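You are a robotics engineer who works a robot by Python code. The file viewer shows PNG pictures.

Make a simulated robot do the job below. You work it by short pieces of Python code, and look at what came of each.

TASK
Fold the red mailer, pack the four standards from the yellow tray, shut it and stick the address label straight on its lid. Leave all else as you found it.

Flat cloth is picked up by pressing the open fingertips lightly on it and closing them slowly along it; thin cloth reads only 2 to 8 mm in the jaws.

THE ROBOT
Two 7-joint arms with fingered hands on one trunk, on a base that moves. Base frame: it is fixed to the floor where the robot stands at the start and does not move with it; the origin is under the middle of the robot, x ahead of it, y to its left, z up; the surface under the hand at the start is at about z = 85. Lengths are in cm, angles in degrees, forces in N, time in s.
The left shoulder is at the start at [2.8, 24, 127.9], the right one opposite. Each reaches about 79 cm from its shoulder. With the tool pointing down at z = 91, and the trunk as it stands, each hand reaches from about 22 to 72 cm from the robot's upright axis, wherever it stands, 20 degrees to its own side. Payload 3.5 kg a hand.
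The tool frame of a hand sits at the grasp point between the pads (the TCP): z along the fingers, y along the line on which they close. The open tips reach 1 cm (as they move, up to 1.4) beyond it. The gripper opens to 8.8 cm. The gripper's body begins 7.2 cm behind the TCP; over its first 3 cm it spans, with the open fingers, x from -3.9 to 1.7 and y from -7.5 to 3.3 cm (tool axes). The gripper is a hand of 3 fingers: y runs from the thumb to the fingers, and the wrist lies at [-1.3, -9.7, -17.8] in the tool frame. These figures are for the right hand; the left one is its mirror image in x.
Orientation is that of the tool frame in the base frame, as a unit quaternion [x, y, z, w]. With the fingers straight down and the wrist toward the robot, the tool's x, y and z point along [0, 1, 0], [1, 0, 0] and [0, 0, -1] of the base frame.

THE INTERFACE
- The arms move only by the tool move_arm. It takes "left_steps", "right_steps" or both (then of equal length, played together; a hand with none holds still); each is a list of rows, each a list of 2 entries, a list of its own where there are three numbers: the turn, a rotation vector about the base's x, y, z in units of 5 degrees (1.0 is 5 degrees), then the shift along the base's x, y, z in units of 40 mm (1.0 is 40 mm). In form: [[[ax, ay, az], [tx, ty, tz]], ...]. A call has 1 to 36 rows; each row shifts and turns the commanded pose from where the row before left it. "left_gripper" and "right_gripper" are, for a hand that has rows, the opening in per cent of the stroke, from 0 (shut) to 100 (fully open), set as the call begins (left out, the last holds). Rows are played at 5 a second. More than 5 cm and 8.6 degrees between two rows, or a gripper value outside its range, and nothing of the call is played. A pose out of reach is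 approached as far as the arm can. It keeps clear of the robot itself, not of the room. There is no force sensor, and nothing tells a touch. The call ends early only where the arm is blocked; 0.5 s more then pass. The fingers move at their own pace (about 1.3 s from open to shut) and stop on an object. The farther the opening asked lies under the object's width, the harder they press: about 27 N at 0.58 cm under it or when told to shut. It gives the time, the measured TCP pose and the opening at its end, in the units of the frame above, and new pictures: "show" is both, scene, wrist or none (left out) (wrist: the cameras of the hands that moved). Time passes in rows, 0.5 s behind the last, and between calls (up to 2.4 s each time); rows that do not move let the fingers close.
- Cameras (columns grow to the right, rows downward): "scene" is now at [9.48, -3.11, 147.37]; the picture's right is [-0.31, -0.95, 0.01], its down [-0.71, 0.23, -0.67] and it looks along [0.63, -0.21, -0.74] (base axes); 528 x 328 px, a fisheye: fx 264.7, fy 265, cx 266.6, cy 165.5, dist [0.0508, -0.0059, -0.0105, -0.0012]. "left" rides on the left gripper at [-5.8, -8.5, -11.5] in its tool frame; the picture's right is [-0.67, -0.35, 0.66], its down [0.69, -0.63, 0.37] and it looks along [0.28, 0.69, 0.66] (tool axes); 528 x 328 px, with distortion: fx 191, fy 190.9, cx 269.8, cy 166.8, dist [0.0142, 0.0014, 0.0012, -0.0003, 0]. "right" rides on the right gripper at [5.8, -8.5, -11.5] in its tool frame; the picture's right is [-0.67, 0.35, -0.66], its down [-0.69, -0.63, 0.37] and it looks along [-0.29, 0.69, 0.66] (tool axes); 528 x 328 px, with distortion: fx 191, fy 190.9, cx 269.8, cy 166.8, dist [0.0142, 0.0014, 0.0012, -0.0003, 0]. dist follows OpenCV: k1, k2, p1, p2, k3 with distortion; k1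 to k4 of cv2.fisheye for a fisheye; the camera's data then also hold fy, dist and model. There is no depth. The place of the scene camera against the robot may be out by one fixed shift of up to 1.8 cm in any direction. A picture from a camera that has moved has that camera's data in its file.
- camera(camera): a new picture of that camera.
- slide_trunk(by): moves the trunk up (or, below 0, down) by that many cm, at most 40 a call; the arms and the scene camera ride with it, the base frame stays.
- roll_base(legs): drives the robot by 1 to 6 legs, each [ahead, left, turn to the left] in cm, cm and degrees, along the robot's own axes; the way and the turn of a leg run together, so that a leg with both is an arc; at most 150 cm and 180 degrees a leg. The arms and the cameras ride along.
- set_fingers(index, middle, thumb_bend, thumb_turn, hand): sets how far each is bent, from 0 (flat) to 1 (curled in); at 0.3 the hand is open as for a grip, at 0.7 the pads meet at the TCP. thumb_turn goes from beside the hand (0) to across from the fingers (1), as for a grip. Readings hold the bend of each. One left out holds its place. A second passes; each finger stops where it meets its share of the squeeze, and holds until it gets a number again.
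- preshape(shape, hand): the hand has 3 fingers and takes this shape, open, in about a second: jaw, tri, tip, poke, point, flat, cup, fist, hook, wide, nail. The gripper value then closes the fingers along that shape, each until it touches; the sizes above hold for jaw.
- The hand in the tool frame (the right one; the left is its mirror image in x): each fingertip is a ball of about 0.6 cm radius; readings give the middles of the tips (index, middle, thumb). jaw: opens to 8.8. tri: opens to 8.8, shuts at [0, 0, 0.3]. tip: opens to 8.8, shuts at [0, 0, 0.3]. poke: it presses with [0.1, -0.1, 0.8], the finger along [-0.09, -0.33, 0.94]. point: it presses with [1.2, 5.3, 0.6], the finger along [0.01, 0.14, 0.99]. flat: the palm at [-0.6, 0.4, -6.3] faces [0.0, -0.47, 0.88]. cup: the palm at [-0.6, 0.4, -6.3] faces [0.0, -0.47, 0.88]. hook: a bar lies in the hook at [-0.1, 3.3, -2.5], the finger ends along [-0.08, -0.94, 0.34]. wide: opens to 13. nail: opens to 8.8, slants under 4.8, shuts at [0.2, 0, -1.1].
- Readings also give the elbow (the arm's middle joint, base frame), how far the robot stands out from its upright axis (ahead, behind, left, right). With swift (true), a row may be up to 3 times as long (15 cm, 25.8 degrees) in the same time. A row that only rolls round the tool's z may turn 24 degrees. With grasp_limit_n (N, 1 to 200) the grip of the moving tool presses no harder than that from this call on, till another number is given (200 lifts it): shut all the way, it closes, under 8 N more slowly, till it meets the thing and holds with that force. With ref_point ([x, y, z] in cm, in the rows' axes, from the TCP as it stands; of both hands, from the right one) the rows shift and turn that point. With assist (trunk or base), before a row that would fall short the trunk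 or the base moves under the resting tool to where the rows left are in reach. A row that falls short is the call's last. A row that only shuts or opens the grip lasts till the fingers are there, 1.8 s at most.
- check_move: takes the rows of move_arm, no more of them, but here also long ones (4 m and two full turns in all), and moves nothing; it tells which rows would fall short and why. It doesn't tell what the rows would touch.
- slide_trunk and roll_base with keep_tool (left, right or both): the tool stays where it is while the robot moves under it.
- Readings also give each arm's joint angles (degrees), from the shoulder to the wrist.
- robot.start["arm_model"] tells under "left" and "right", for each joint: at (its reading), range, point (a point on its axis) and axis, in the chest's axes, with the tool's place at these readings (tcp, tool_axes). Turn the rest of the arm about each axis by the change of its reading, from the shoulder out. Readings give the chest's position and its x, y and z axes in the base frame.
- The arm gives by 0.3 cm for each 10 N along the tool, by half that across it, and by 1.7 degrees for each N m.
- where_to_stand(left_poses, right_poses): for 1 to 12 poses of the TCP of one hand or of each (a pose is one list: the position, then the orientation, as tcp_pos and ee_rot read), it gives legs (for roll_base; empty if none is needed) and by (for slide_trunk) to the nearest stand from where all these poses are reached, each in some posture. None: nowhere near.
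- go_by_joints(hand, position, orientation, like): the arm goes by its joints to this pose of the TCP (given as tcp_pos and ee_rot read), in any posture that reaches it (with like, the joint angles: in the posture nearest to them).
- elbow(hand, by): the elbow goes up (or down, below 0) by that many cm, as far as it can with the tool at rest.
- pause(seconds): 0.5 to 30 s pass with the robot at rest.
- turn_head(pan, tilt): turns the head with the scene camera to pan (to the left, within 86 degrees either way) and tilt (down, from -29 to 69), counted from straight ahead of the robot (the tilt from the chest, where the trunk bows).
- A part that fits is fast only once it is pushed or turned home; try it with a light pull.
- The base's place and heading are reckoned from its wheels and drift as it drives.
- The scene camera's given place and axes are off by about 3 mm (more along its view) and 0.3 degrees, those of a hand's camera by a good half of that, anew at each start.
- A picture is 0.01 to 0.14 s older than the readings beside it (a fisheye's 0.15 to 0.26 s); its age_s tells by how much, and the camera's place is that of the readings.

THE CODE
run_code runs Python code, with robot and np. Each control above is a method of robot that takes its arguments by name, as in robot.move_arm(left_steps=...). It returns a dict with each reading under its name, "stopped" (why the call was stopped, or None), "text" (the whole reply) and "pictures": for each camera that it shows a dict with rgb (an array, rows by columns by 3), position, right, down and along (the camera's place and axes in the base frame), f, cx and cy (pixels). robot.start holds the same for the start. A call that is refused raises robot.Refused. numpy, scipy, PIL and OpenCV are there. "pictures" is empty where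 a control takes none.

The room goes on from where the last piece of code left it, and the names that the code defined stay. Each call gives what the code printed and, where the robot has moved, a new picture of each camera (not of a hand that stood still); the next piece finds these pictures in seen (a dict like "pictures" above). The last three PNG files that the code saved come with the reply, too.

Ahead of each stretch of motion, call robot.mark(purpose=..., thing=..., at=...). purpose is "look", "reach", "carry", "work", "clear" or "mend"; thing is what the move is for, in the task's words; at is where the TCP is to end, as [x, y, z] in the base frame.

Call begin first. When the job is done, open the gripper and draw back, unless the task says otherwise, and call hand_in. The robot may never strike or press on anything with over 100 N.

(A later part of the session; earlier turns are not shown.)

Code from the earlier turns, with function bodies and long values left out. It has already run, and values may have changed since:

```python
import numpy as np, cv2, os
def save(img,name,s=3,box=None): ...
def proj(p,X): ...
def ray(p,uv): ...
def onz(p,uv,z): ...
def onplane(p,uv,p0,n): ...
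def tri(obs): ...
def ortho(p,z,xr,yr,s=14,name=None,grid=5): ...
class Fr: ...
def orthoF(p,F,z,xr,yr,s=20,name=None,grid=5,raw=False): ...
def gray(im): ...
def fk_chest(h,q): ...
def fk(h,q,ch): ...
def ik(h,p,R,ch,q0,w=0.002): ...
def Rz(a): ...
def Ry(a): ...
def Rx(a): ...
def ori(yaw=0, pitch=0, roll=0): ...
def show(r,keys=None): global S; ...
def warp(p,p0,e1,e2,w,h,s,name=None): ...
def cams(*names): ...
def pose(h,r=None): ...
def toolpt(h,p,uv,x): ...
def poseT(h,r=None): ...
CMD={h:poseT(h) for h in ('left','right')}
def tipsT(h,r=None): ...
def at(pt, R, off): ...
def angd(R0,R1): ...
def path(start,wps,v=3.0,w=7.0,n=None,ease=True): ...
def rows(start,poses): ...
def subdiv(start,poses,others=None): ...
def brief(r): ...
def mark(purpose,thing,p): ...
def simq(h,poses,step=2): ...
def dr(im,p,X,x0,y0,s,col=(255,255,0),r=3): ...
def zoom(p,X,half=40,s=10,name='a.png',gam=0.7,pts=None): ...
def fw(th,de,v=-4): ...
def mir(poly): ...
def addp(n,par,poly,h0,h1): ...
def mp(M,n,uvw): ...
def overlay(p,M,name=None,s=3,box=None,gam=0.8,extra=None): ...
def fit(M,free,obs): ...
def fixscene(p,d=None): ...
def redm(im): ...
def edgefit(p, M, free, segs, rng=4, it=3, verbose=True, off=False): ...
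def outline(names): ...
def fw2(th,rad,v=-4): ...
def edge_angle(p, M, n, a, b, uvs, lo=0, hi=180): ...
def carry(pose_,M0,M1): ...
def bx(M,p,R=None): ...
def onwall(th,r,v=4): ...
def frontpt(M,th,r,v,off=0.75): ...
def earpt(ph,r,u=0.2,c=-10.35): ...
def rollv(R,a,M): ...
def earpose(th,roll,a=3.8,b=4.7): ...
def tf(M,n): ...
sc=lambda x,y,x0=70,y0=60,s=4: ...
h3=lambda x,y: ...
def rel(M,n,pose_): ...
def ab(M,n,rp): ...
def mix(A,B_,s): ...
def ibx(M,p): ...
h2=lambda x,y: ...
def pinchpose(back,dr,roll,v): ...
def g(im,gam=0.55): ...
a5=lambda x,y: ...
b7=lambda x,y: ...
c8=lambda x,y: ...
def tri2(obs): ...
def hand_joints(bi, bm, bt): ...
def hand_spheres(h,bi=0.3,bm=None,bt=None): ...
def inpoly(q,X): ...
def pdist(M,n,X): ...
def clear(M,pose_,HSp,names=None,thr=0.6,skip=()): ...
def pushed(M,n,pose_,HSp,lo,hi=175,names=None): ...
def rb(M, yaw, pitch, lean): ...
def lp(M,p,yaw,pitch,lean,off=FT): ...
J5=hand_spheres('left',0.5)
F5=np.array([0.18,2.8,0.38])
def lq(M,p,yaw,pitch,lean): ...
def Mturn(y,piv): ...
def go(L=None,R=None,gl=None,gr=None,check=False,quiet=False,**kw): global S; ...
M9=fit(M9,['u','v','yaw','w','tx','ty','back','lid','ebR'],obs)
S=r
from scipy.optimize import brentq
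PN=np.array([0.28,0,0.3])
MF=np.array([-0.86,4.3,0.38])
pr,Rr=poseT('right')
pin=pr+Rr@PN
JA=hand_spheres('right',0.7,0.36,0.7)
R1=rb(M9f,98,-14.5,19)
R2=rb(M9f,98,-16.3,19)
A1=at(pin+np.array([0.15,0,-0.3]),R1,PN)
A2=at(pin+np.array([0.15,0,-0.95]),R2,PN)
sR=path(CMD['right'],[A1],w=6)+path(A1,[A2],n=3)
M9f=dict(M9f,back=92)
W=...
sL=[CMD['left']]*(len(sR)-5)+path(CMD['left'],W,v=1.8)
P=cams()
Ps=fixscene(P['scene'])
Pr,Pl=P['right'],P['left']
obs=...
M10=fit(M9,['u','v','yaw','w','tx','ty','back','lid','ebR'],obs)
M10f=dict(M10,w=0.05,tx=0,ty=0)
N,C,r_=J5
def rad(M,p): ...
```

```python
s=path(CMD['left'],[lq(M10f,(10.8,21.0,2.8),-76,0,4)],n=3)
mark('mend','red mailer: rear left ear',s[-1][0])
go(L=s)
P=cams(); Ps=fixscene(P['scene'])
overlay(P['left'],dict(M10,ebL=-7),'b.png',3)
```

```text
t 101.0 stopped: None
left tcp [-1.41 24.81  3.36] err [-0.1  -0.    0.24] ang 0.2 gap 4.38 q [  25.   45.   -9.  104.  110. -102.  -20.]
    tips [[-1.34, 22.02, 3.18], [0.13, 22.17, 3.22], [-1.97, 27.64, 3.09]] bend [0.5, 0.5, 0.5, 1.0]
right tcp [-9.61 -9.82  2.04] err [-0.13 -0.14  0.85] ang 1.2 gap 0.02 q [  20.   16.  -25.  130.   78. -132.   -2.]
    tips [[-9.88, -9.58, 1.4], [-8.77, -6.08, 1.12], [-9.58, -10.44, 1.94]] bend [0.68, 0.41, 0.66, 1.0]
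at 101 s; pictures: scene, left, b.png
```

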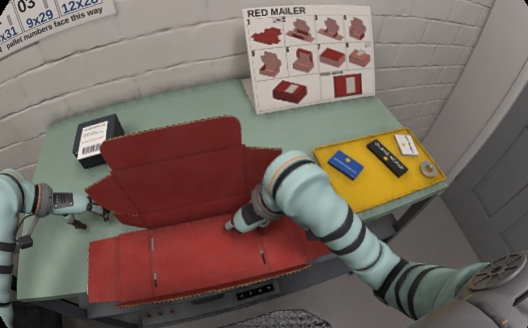

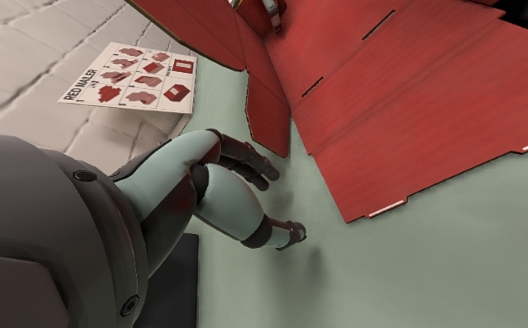

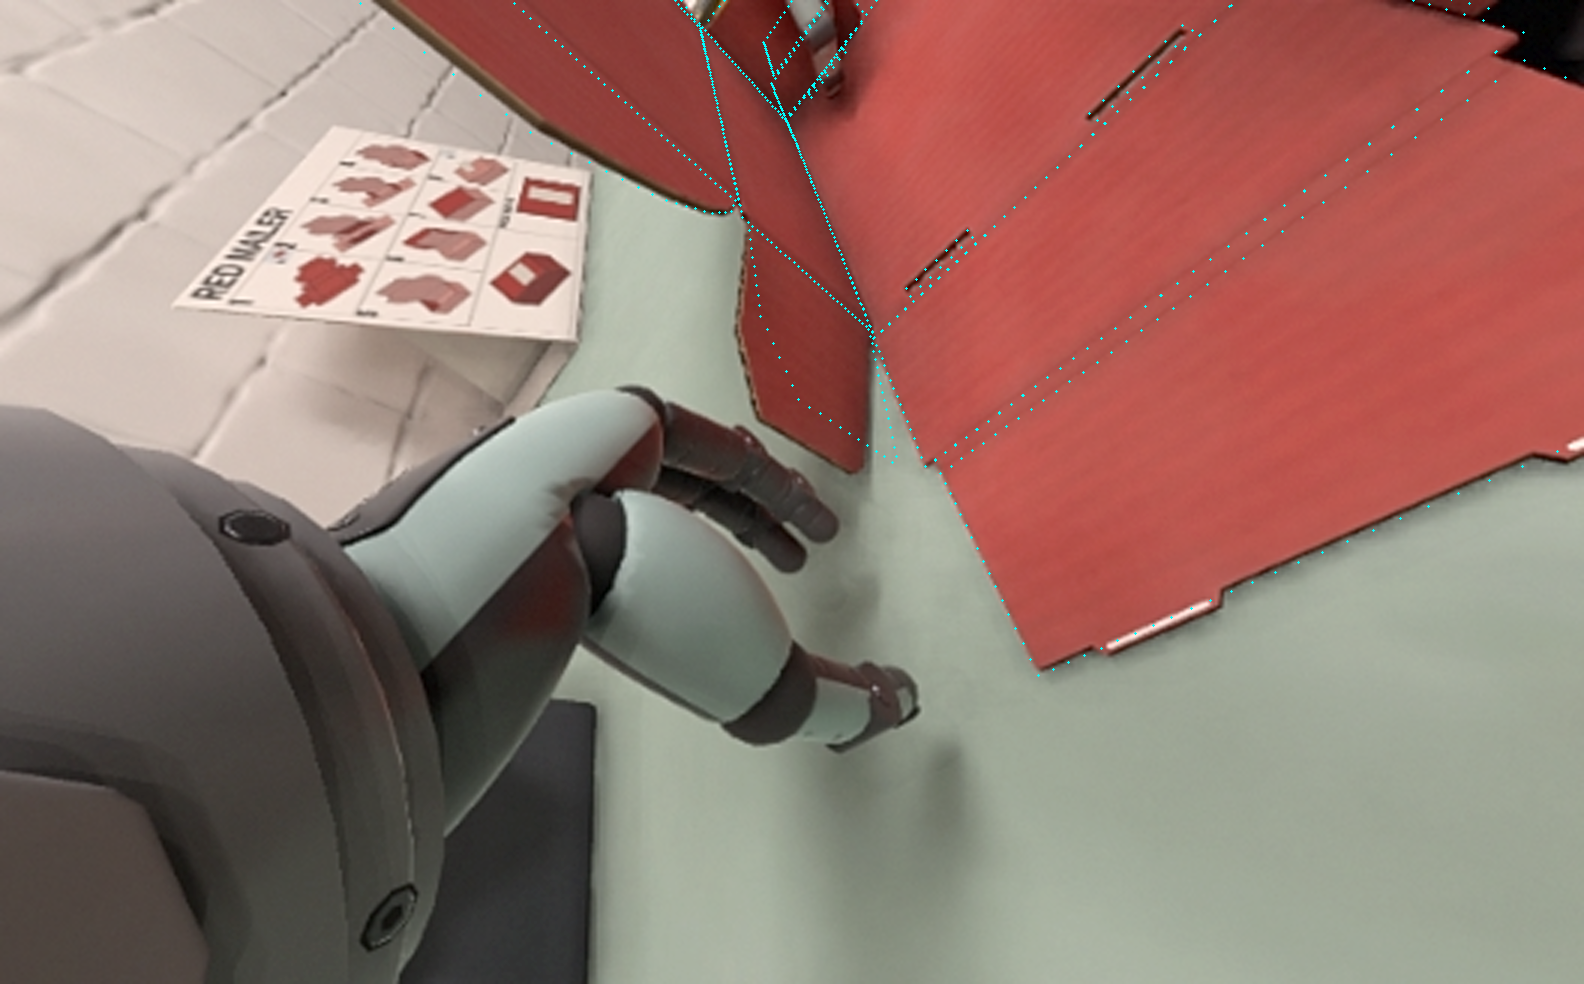

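```python
Pl=P['left']
e=edge_angle(Pl,M10,'ebL',(8.1,18.3),(12.7,18.3),[h3(770,424),h3(800,441),h3(845,468)],-70,10); print(e)
Me=dict(M10f,ebL=float(e[0]))
W=[lq(M10f,(12.2,19.2,2.6),-76,0,3),lq(M10f,(11.8,17.2,2.5),-76,0,3),lq(M10f,(9.8,17.3,2.5),-75,0,4),lq(M10f,(7.6,17.3,2.5),-75,0,6),lq(M10f,(5.3,16.7,2.5),-72,0,8),lq(M10f,(3.6,15.4,2.5),-69,0,10)]
s=path(CMD['left'],W,v=1.7)
a=Me['ebL']
for p in s:
    a,who=pushed(Me,'ebL',p,J5,a); print(ibx(M10f,p[0]+p[1]@F5).round(1),a,who,clear(dict(Me,ebL=a),p,J5,thr=0.8))
```

```text
(np.float64(-18.5), np.float64(0.1))
[11.6 20.3  2.7] -18.5 None []
[12.2 19.5  2.6] -18.5 None []
[12.1 18.   2.5] -18.5 None ['ebL/indexP 0.74']
[11.4 17.2  2.5] -18.5 None ['ebL/indexP 0.23']
[ 9.5 17.3  2.5] -0.5 ('indexP', [13.6, 17.0, -0.8]) ['ebL/indexP 0.07']
[ 7.7 17.3  2.5] 17.5 ('indexP', [13.4, 16.9, -0.8]) ['ebL/indexP 0.00']
[ 6.2 17.   2.5] 33.5 ('indexP', [13.4, 17.1, -0.8]) ['ebL/indexP 0.04']
[ 5.  16.6  2.5] 45.5 ('indexP', [13.1, 17.2, -0.8]) ['ebL/indexP 0.04']
[ 4.2 16.   2.5] 55.5 ('indexP', [13.2, 17.3, -0.8]) ['ebL/indexP 0.08']
[ 3.6 15.4  2.5] 63.5 ('indexP', [13.2, 17.4, -0.8]) ['ebL/indexP 0.04']
at 101 s; pictures: none, as the robot has not moved
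```

```python
W=[lq(M10f,(12.0,19.0,2.7),-76,3,0),lq(M10f,(11.6,17.0,2.7),-76,5,-3),lq(M10f,(9.8,17.1,2.7),-75,6,-4),lq(M10f,(7.6,17.2,2.7),-75,7,-3),lq(M10f,(5.3,16.7,2.7),-72,8,0),lq(M10f,(3.5,15.4,2.7),-69,8,4)]
s=path(CMD['left'],W,v=1.7)
a=Me['ebL']
for p in s:
    a,who=pushed(Me,'ebL',p,J5,a); print(ibx(M10f,p[0]+p[1]@F5).round(1),a,who,clear(dict(Me,ebL=a),p,J5,thr=0.8,skip=['ebL']))
mark('work','red mailer: rear left ear in',s[-1][0])
go(L=s)
P=cams(); Ps=fixscene(P['scene'])
overlay(Ps,dict(M10,ebL=a),'a.png',3); overlay(P['left'],dict(M10,ebL=a),'b.png',3)
```

```text
[11.6 20.2  2.7] -18.5 None []
[12.  19.1  2.7] -18.5 None []
[11.8 17.3  2.7] -18.5 None []
[10.4 17.1  2.7] -14.5 ('indexM', [13.0, 17.4, -0.8]) []
[ 8.4 17.2  2.7] 5.5 ('indexP', [13.4, 17.1, -0.8]) []
[ 6.6 17.1  2.7] 24.5 ('indexP', [13.4, 17.2, -0.8]) []
[ 5.2 16.7  2.7] 38.5 ('indexM', [13.2, 17.4, -0.8]) []
[ 4.2 16.1  2.7] 49.5 ('indexM', [13.2, 17.5, -0.8]) []
[ 3.5 15.4  2.7] 59.5 ('indexM', [13.2, 17.6, -0.8]) []
t 103.1 stopped: None
left tcp [-9.26 19.47  2.97] err [-0.08 -0.01  0.37] ang 0.1 gap 4.42 q [  8.  39.  -5. 125.  99. -92. -13.]
    tips [[-8.87, 16.71, 3.19], [-7.43, 17.03, 3.25], [-10.11, 22.16, 2.28]] bend [0.5, 0.5, 0.5, 1.0]
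right tcp [-9.62 -9.79  2.04] err [-0.14 -0.1   0.85] ang 1.2 gap 0.02 q [  20.   16.  -25.  130.   78. -132.   -2.]
    tips [[-9.89, -9.54, 1.4], [-8.79, -6.04, 1.12], [-9.59, -10.4, 1.94]] bend [0.68, 0.41, 0.66, 1.0]
at 103 s; pictures: scene, left, a.png, b.png
```

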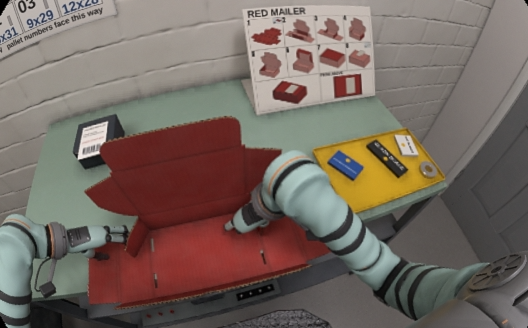

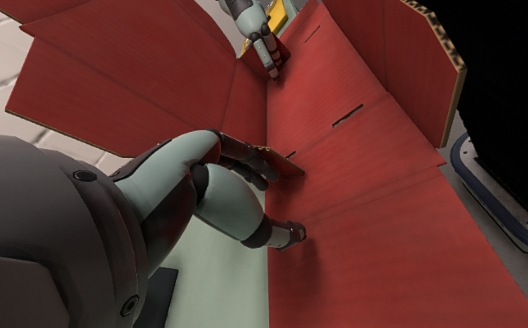

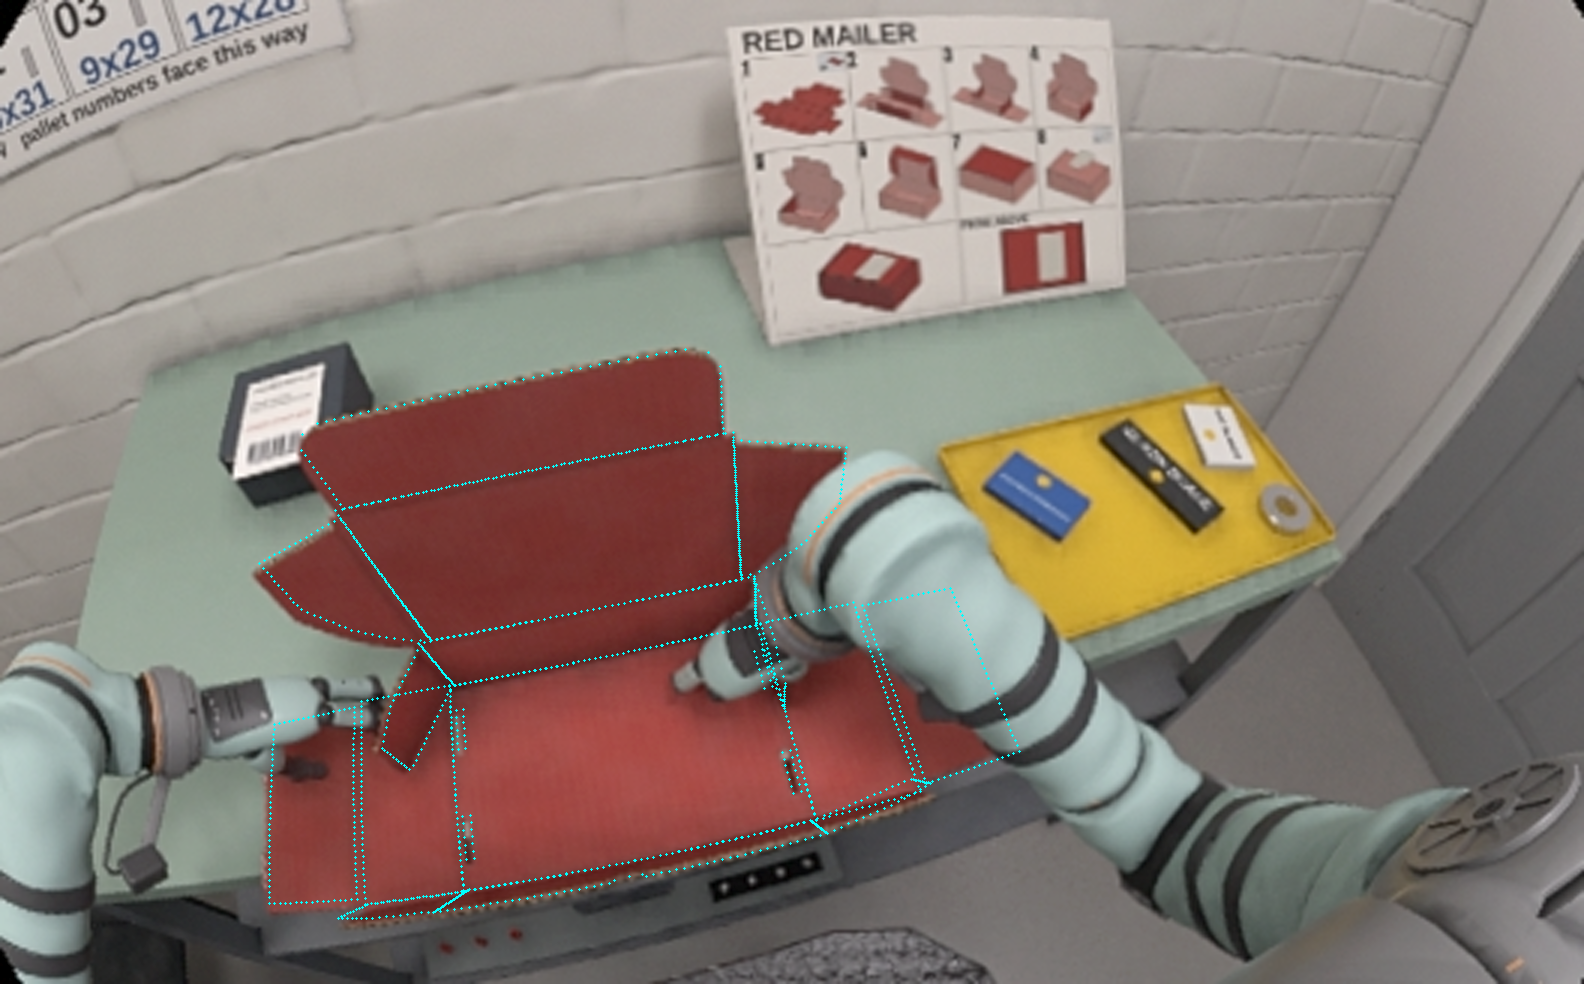

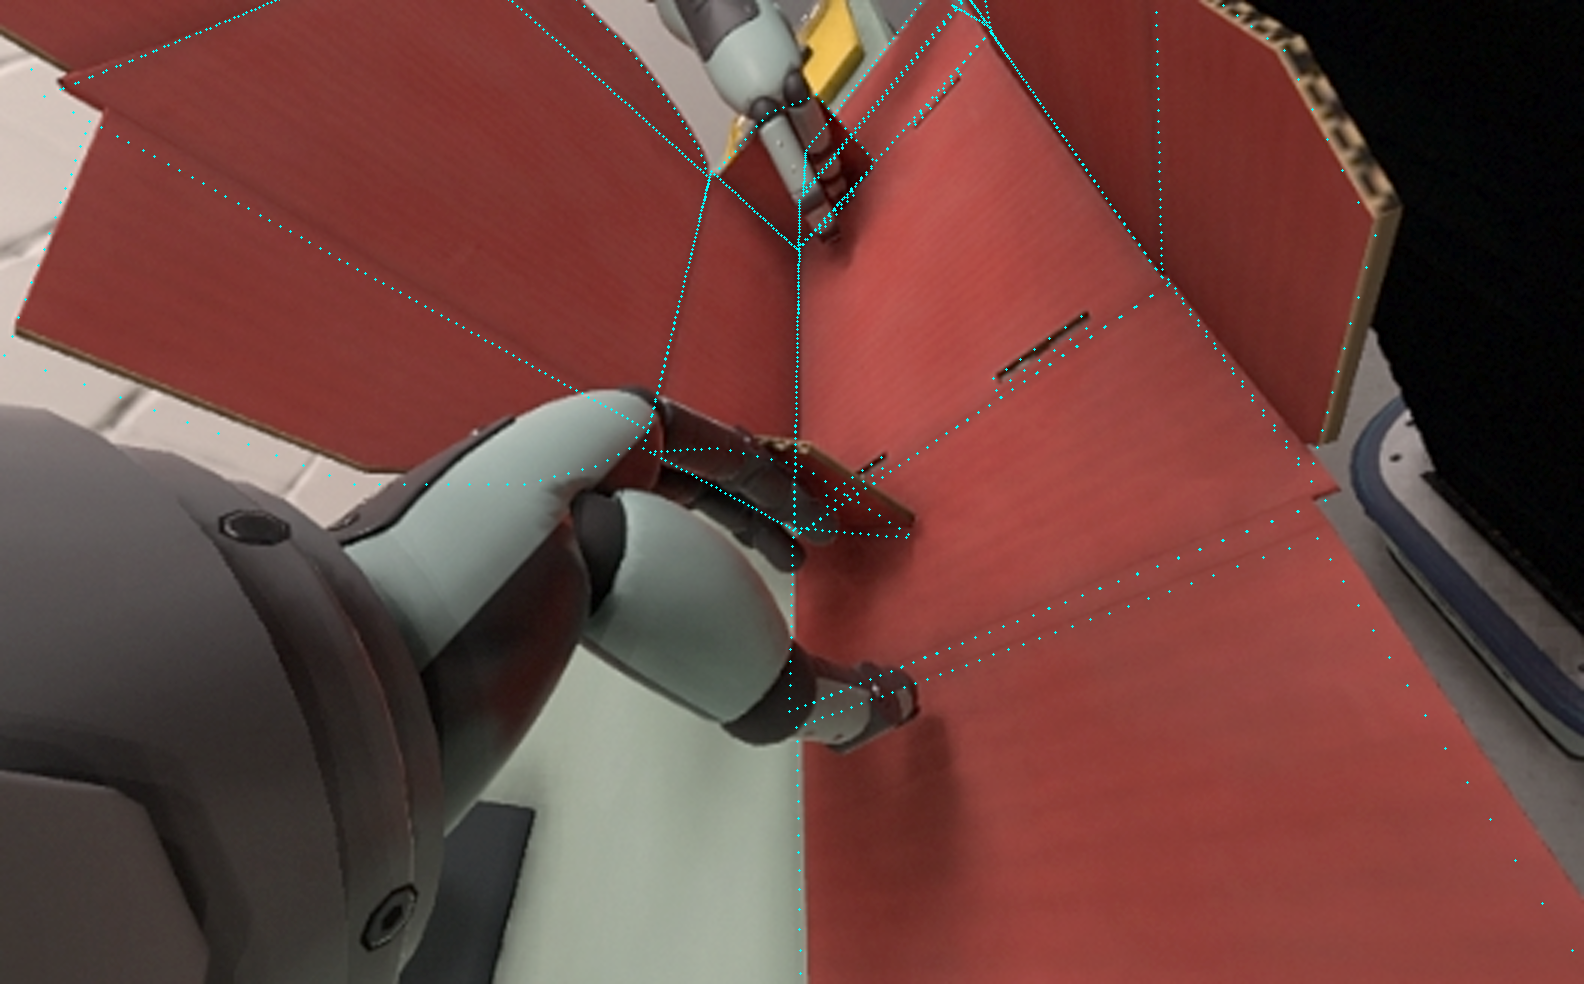

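```python
M10f=dict(M10f,u=-12.42,v=1.55,yaw=-2.5,back=92.5)
W=[lq(M10f,(2.4,12.6,2.8),-66,8,9),lq(M10f,(2.3,9.3,2.9),-62,8,13),lq(M10f,(3.3,6.4,2.9),-60,8,15),lq(M10f,(5.0,5.2,2.9),-60,8,15)]
s=path(CMD['left'],W,v=1.7)
a=58
for p in s:
    a,who=pushed(M10f,'ebL',p,J5,a); print(ibx(M10f,p[0]+p[1]@F5).round(1),a,who,clear(dict(M10f,ebL=a),p,J5,thr=0.8,skip=['ebL']))
r=go(L=s,check=True)
```

```text
[ 3.2 14.7  2.7] 67.0 ('indexM', [13.2, 17.6, -0.8]) []
[ 2.7 13.7  2.8] 77.0 ('indexM', [13.2, 17.6, -0.8]) []
[ 2.4 12.5  2.8] 90.0 ('middleP', [13.8, 15.7, -0.8]) []
[ 2.3 10.9  2.9] 110.0 ('middleP', [13.8, 15.9, -0.8]) []
[2.3 9.2 2.9] 127.0 ('middleP', [13.9, 16.5, -0.8]) ['sideL/thumbD 0.79']
[2.7 7.5 2.9] 141.0 ('middleM', [13.6, 17.1, -0.8]) ['sideL/thumbD 0.71']
[3.3 6.3 2.9] 151.0 ('middleM', [13.2, 17.5, -0.7]) ['base/thumbD 0.66', 'sideL/thumbD 0.79']
[4.1 5.6 2.9] 160.0 ('middleD', [10.6, 17.2, -0.6]) ['base/thumbD 0.66']
[5.  5.2 2.9] 170.0 ('middleD', [10.6, 17.3, -0.7]) ['base/thumbD 0.66']
left 9 rows; max step 1.8 cm 2.8 deg
every row is in reach
left fingertips at the last pose, as now bent (base frame): [[47.3, -23.9, 88.0], [48.8, -23.6, 88.4], [47.0, -18.3, 86.8]]
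at 103 s; pictures: scene
```

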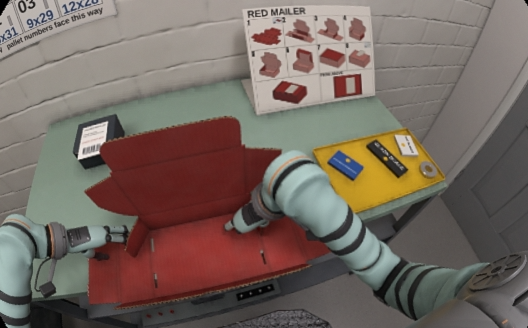

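```python
W=[lq(M10f,(2.4,12.6,2.5),-66,8,9),lq(M10f,(2.3,9.3,2.55),-62,8,13),lq(M10f,(3.3,6.4,2.55),-60,8,15),lq(M10f,(5.05,5.2,2.55),-60,8,15)]
s=path(CMD['left'],W,v=1.7)
mark('work','red mailer: rear left ear in',s[-1][0])
go(L=s)
P=cams(); Ps=fixscene(P['scene']); Me=dict(M10f,ebL=170)
overlay(Ps,Me,'a.png',3); overlay(P['left'],Me,'b.png',3); overlay(P['right'],Me,'c.png',8,(290,40,450,160),gam=0.55)
```

```text
t 105.1 stopped: None
left tcp [-8.71  8.99  2.42] err [-0.15  0.04  0.29] ang 0.5 gap 4.27 q [  5.  18. -17. 132.  64. -87.  -9.]
    tips [[-7.96, 6.32, 2.84], [-6.69, 7.01, 2.93], [-9.81, 11.49, 1.46]] bend [0.5, 0.51, 0.5, 1.0]
right tcp [-9.62 -9.83  2.05] err [-0.14 -0.14  0.86] ang 1.2 gap 0.02 q [  20.   16.  -25.  130.   78. -132.   -2.]
    tips [[-9.89, -9.58, 1.41], [-8.75, -5.89, 1.13], [-9.59, -10.44, 1.95]] bend [0.68, 0.4, 0.66, 1.0]
at 105 s; pictures: scene, left, a.png, b.png, c.png
```

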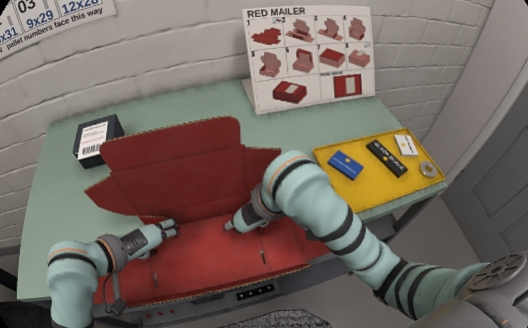

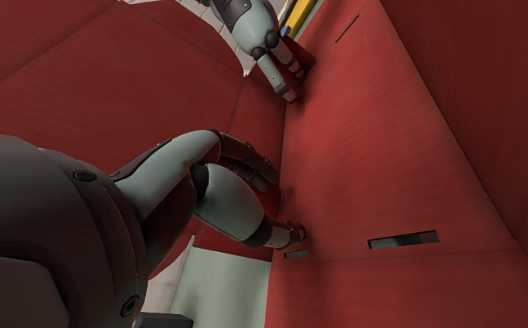

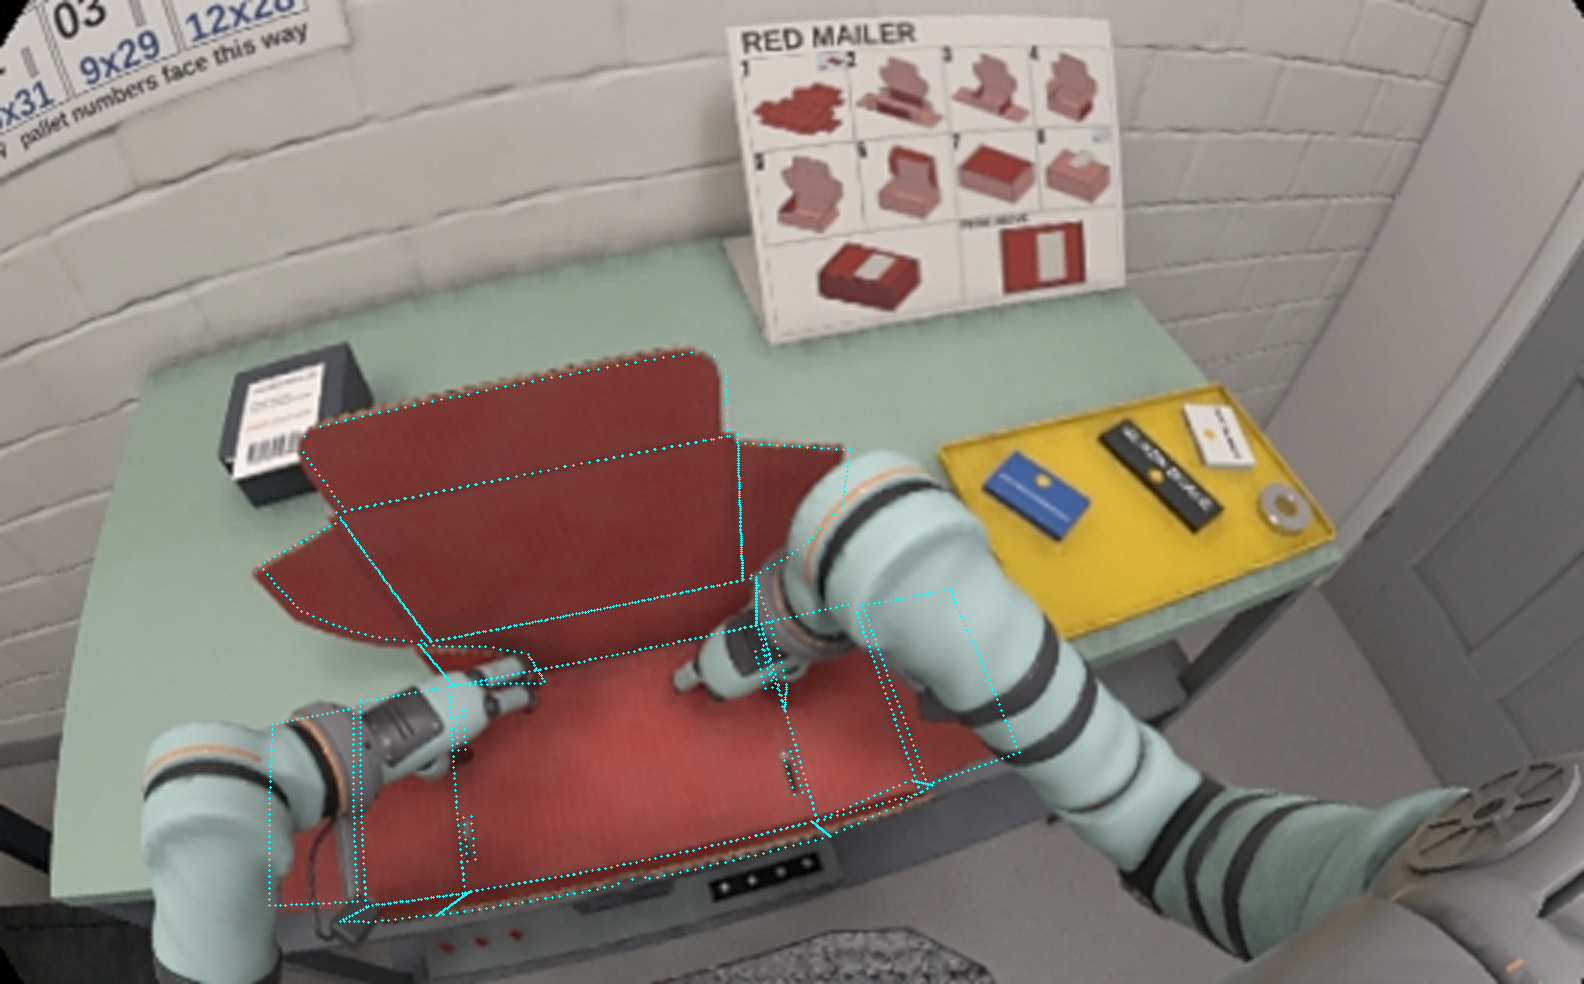

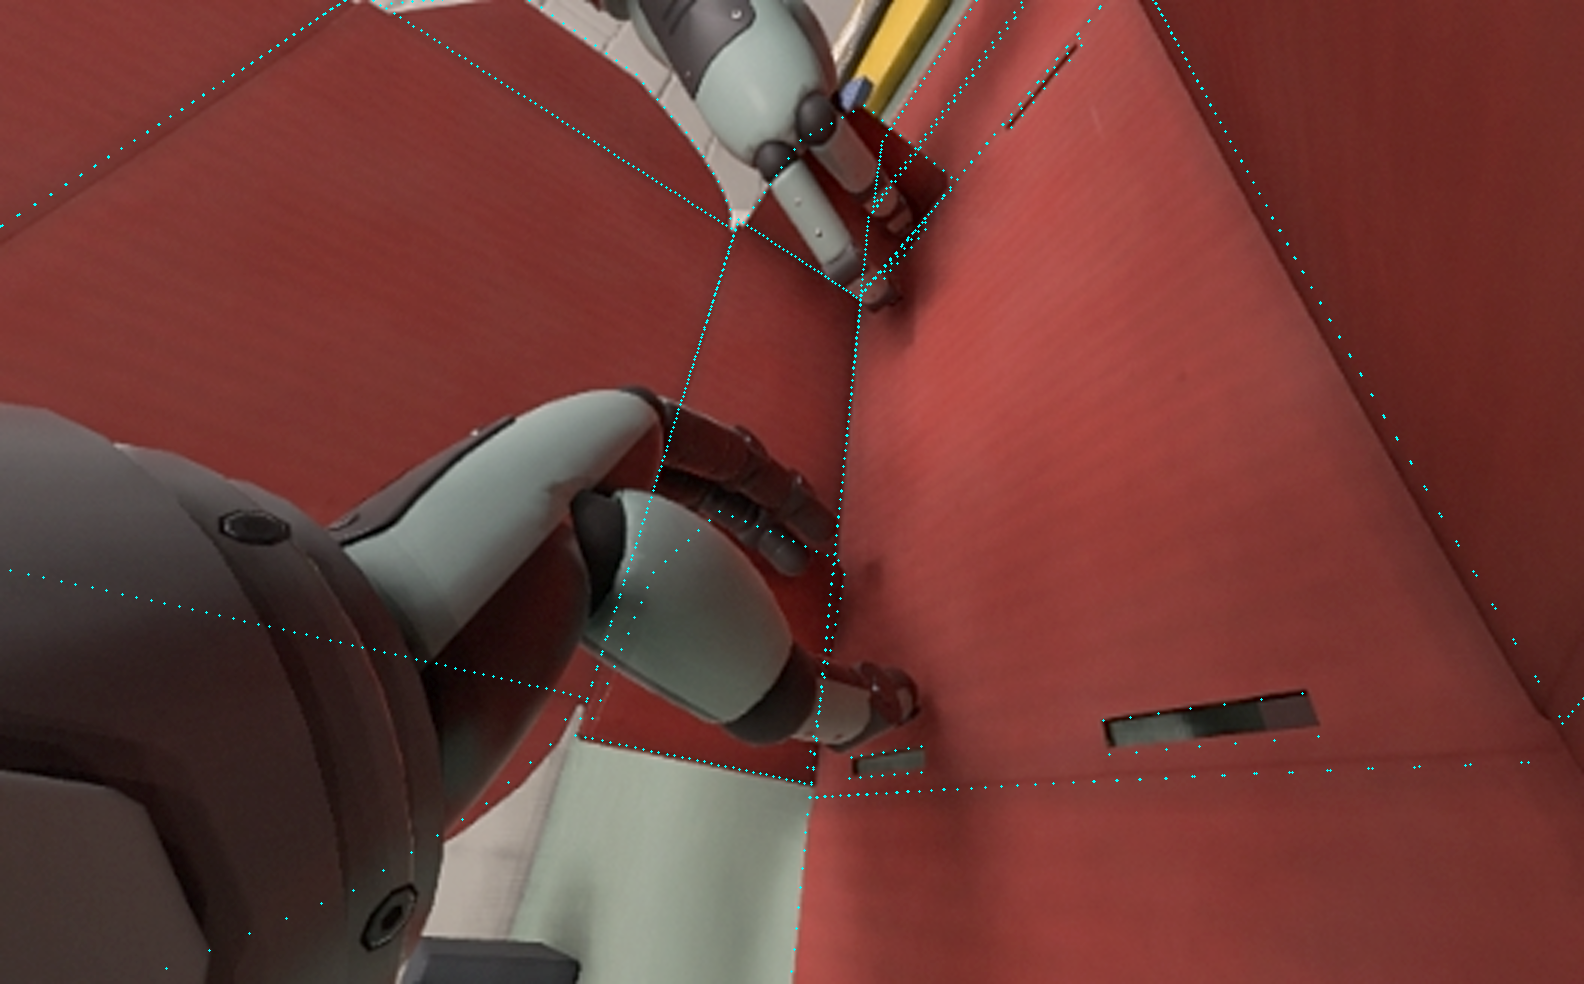

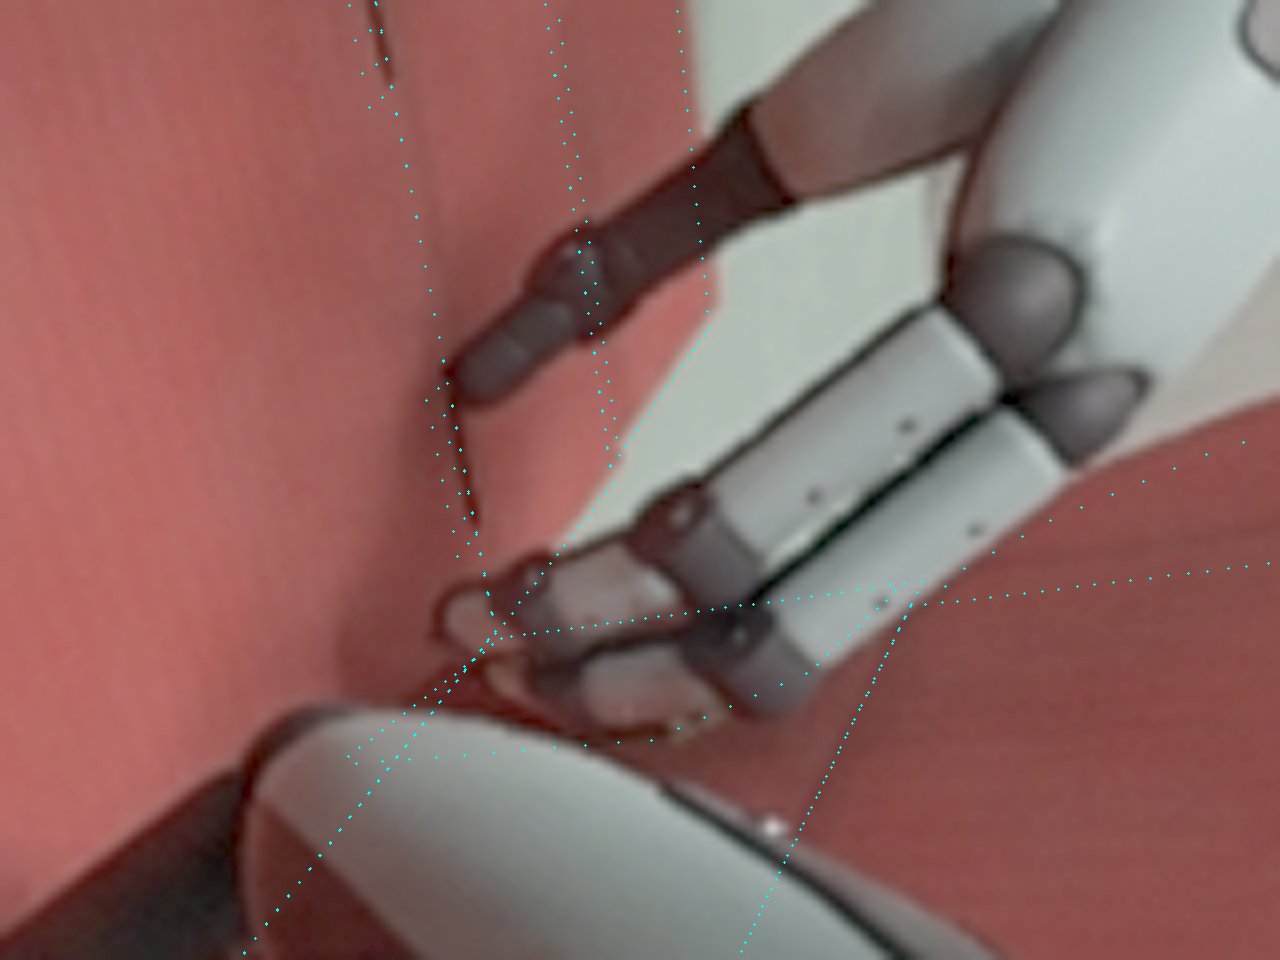

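```python
JB=hand_spheres('left',0.66); FB=np.array([0.18,1.0,0.3])
def lb(M,p,yaw,pitch,lean): return lp(M,p,yaw,pitch,lean,FB)
Mq=dict(M10f,ebL=94,front=67)
Wa=[lq(M10f,(5.2,5.2,2.55),-60,8,15),lq(M10f,(2.9,6.6,2.7),-61,8,14),lq(M10f,(1.9,10,2.9),-66,9,10),lq(M10f,(1.2,14,3.2),-72,12,7)]
Wb=[lb(Mq,(-3.2,20,3.0),-82,20,5),lb(Mq,(-8.3,22,2.6),-90,26,6),lb(Mq,(-11.3,20.8,2.2),-90,28,8),lb(Mq,(-11.3,17.8,2.0),-90,28,9)]
s1=[Wa[0]]+path(Wa[0],Wa[1:]+Wb,v=2.6)
for p in s1: print(ibx(Mq,p[0]+p[1]@FB).round(1),clear(Mq,p,JB,thr=0.8,skip=['ebL']),clear(Mq,p,J5,thr=0.5,skip=['ebL']))
Wc=[lb(Mq,(-8.8,17.4,2.0),-88,28,8),lb(Mq,(-6,16.8,2.0),-86,28,6),lb(Mq,(-4,14.8,2.0),-88,28,3),lb(Mq,(-3.0,12,2.0),-92,28,0),lb(Mq,(-3.0,9,2.0),-98,27,0),lb(Mq,(-4.2,6.5,1.9),-103,26,0),lb(Mq,(-6.4,5.3,1.7),-105,25,0)]
s2=path(Wb[-1],Wc,v=1.7)
a=0
for p in s2:
    a,who=pushed(Mq,'efL',p,JB,a,185); print(ibx(Mq,p[0]+p[1]@FB).round(1),a,who,clear(dict(Mq,efL=a),p,JB,thr=0.8,skip=['efL']))
simq('left',s1+s2,2)
r=go(L=s1+s2,check=True)
```

```text
[4.4 6.8 2.2] ['base/thumbD 0.67'] ['base/thumbD 0.31']
[2.9 7.4 2.2] ['base/thumbD 0.78'] ['base/thumbD 0.42']
[2.  8.4 2.3] [] []
[ 1.5 10.2  2.5] [] []
[ 1.1 12.4  2.6] [] []
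[ 0.8 15.   2.8] [] []
[-0.2 17.4  2.9] [] []
[-2.5 19.5  3. ] [] []
[-4.9 21.   2.9] [] []
[-7.5 21.9  2.7] [] ['inL/thumbD 0.49']
[-9.9 21.7  2.4] [] []
[-11.3  20.8   2.2] [] []
[-11.3  19.5   2.1] [] []
[-11.3  17.8   2. ] ['efL/middleP 0.46'] ['efL/middleM 0.40']
[-10.4  17.7   2. ] 5.0 ('middleP', [-13.4, 17.2, -0.8]) []
[-9.4 17.5  2. ] 15.0 ('middleP', [-13.2, 17.3, -0.8]) []
[-8.2 17.3  2. ] 26.0 ('middleP', [-12.5, 17.1, -0.8]) ['sideL/thumbD 0.51', 'spL/thumbD 0.75', 'inL/thumbD 0.76']
[-6.8 17.   2. ] 39.0 ('middleP', [-11.9, 17.4, -0.9]) ['sideL/thumbD 0.11', 'spL/thumbD 0.10', 'inL/thumbD 0.22']
[-5.4 16.4  2. ] 51.0 ('middleP', [-11.3, 17.8, -0.8]) ['sideL/thumbD 0.10', 'spL/thumbD 0.23', 'inL/thumbD 0.65']
[-4.2 15.1  2. ] 67.0 ('middleP', [-10.8, 17.8, -0.8]) ['sideL/thumbD 0.11', 'table/thumbD 0.44']
[-3.3 13.4  2. ] 83.0 ('middleP', [-10.4, 18.0, -0.8]) ['sideL/thumbD 0.12', 'table/thumbD 0.40']
[-3.  11.6  2. ] 99.0 ('middleP', [-10.2, 18.1, -0.8]) ['sideL/thumbD 0.13', 'table/thumbD 0.41']
[-3.   9.8  2. ] 118.0 ('indexD', [-7.7, 15.7, -0.7]) ['base/thumbD 0.15', 'sideL/thumbD 0.15', 'table/thumbD 0.43']
[-3.1  8.3  2. ] 134.0 ('indexD', [-7.8, 16.3, -0.7]) ['base/thumbD 0.15', 'table/thumbD 0.43']
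[-3.8  6.9  1.9] 149.0 ('indexD', [-8.0, 16.7, -0.7]) ['base/thumbD 0.11', 'table/thumbD 0.39']
[-4.6  6.2  1.9] 159.0 ('indexD', [-8.2, 17.0, -0.7]) ['base/thumbD 0.06', 'table/thumbD 0.55']
[-5.4  5.6  1.8] 168.0 ('indexD', [-8.5, 17.1, -0.6]) ['base/thumbD -0.00']
[-6.4  5.3  1.7] 178.0 ('indexD', [-8.8, 17.2, -0.7]) ['base/thumbD -0.08', 'front/indexD 0.30']
1 [  3.  18. -17. 134.  64. -87. -10.] err 0.00 elbow [-40.  33.   3.] wrist [-18.  21.  17.]
3 [  3.  25. -12. 135.  75. -89. -10.] err 0.00 elbow [-41.  37.   5.] wrist [-18.  24.  17.]
5 [  3.  34.  -4. 130.  96. -90. -19.] err 0.00 elbow [-40.  41.   7.] wrist [-16.  30.  18.]
7 [ -3.  39.   4. 124. 120. -95. -36.] err 0.00 elbow [-43.  44.   9.] wrist [-16.  37.  16.]
9 [ -11.   42.    9.  121.  136. -102.  -48.] err 0.00 elbow [-47.  45.  10.] wrist [-19.  41.  15.]
11 [ -18.   38.   11.  125.  137. -103.  -53.] err 0.00 elbow [-51.  43.  10.] wrist [-22.  41.  13.]
13 [ -18.   34.    7.  129.  131. -101.  -52.] err 0.00 elbow [-51.  42.   9.] wrist [-23.  38.  13.]
15 [ -14.   34.    6.  127.  130. -100.  -50.] err 0.00 elbow [-49.  41.   8.] wrist [-21.  37.  13.]
17 [ -9.  34.   5. 124. 128. -99. -46.] err 0.00 elbow [-47.  41.   8.] wrist [-19.  37.  13.]
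19 [ -2.  34.  -1. 120. 126. -98. -41.] err 0.00 elbow [-43.  41.   7.] wrist [-15.  35.  13.]
21 [  6.  33.  -8. 117. 125. -99. -36.] err 0.00 elbow [-39.  40.   7.] wrist [-12.  31.  13.]
23 [  11.   31.  -14.  115.  124. -101.  -34.] err 0.00 elbow [-36.  39.   6.] wrist [-10.  27.  13.]
25 [  13.   30.  -18.  116.  123. -102.  -33.] err 0.00 elbow [-35.  38.   6.] wrist [-11.  24.  14.]
27 [  12.   30.  -20.  119.  121. -102.  -32.] err 0.00 elbow [-36.  38.   6.] wrist [-12.  23.  14.]
left 28 rows; max step 3.1 cm 6.4 deg
every row is in reach
left fingertips at the last pose, as now bent (base frame): [[35.8, -20.8, 87.7], [37.0, -21.6, 87.5], [39.1, -16.8, 85.4]]
at 105 s; pictures: scene
```

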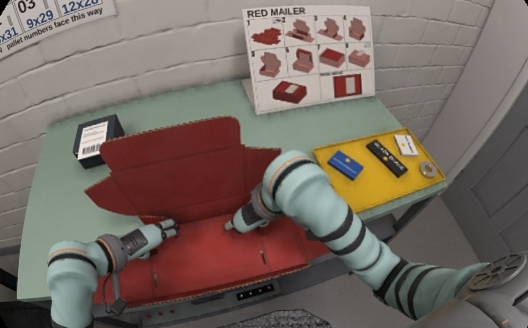

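```python
print(edge_angle(Ps,M10f,'front',(-14.6,-11.3),(-14.6,11.3),[h3(500,906),h3(600,888),h3(700,868),h3(800,844)],50,90))
Wb=[lb(Mq,(-3.2,20,3.3),-82,20,5),lb(Mq,(-8.3,22,3.0),-90,26,6),lb(Mq,(-11.8,20.8,2.7),-90,28,8),lb(Mq,(-11.8,17.8,2.6),-90,28,9)]
Wa=[lq(M10f,(5.2,5.2,2.55),-60,8,15),lq(M10f,(2.9,6.6,2.8),-61,8,14),lq(M10f,(1.9,10,3.1),-66,9,10),lq(M10f,(1.2,14,3.5),-72,12,7)]
s1=[Wa[0]]+path(Wa[0],Wa[1:]+Wb,v=2.6)
mark('reach','red mailer: front left ear',s1[-1][0])
go(L=s1,gl=9)
P=cams(); Ps=fixscene(P['scene'])
overlay(Ps,Mq,'a.png',3); overlay(P['left'],Mq,'b.png',3); overlay(P['right'],Mq,'c.png',6,(250,0,480,160),gam=0.55)
```

```text
(np.float64(68.0), np.float64(0.2))
t 108.9 stopped: None
left tcp [-23.3   20.79   2.62] err [ 0.23 -0.08  0.25] ang 0.2 gap 0.78 q [-18.  36.   8. 130. 132. -99. -52.]
    tips [[-23.94, 19.84, 2.76], [-22.51, 19.68, 2.99], [-23.11, 21.62, 1.85]] bend [0.67, 0.67, 0.67, 1.0]
right tcp [-9.61 -9.46  2.06] err [-0.13  0.23  0.87] ang 1.5 gap 0.02 q [  20.   16.  -25.  130.   78. -132.   -2.]
    tips [[-9.88, -9.21, 1.43], [-8.77, -5.99, 0.94], [-9.57, -10.07, 1.96]] bend [0.68, 0.42, 0.67, 1.0]
at 109 s; pictures: scene, right, left, a.png, b.png, c.png
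```

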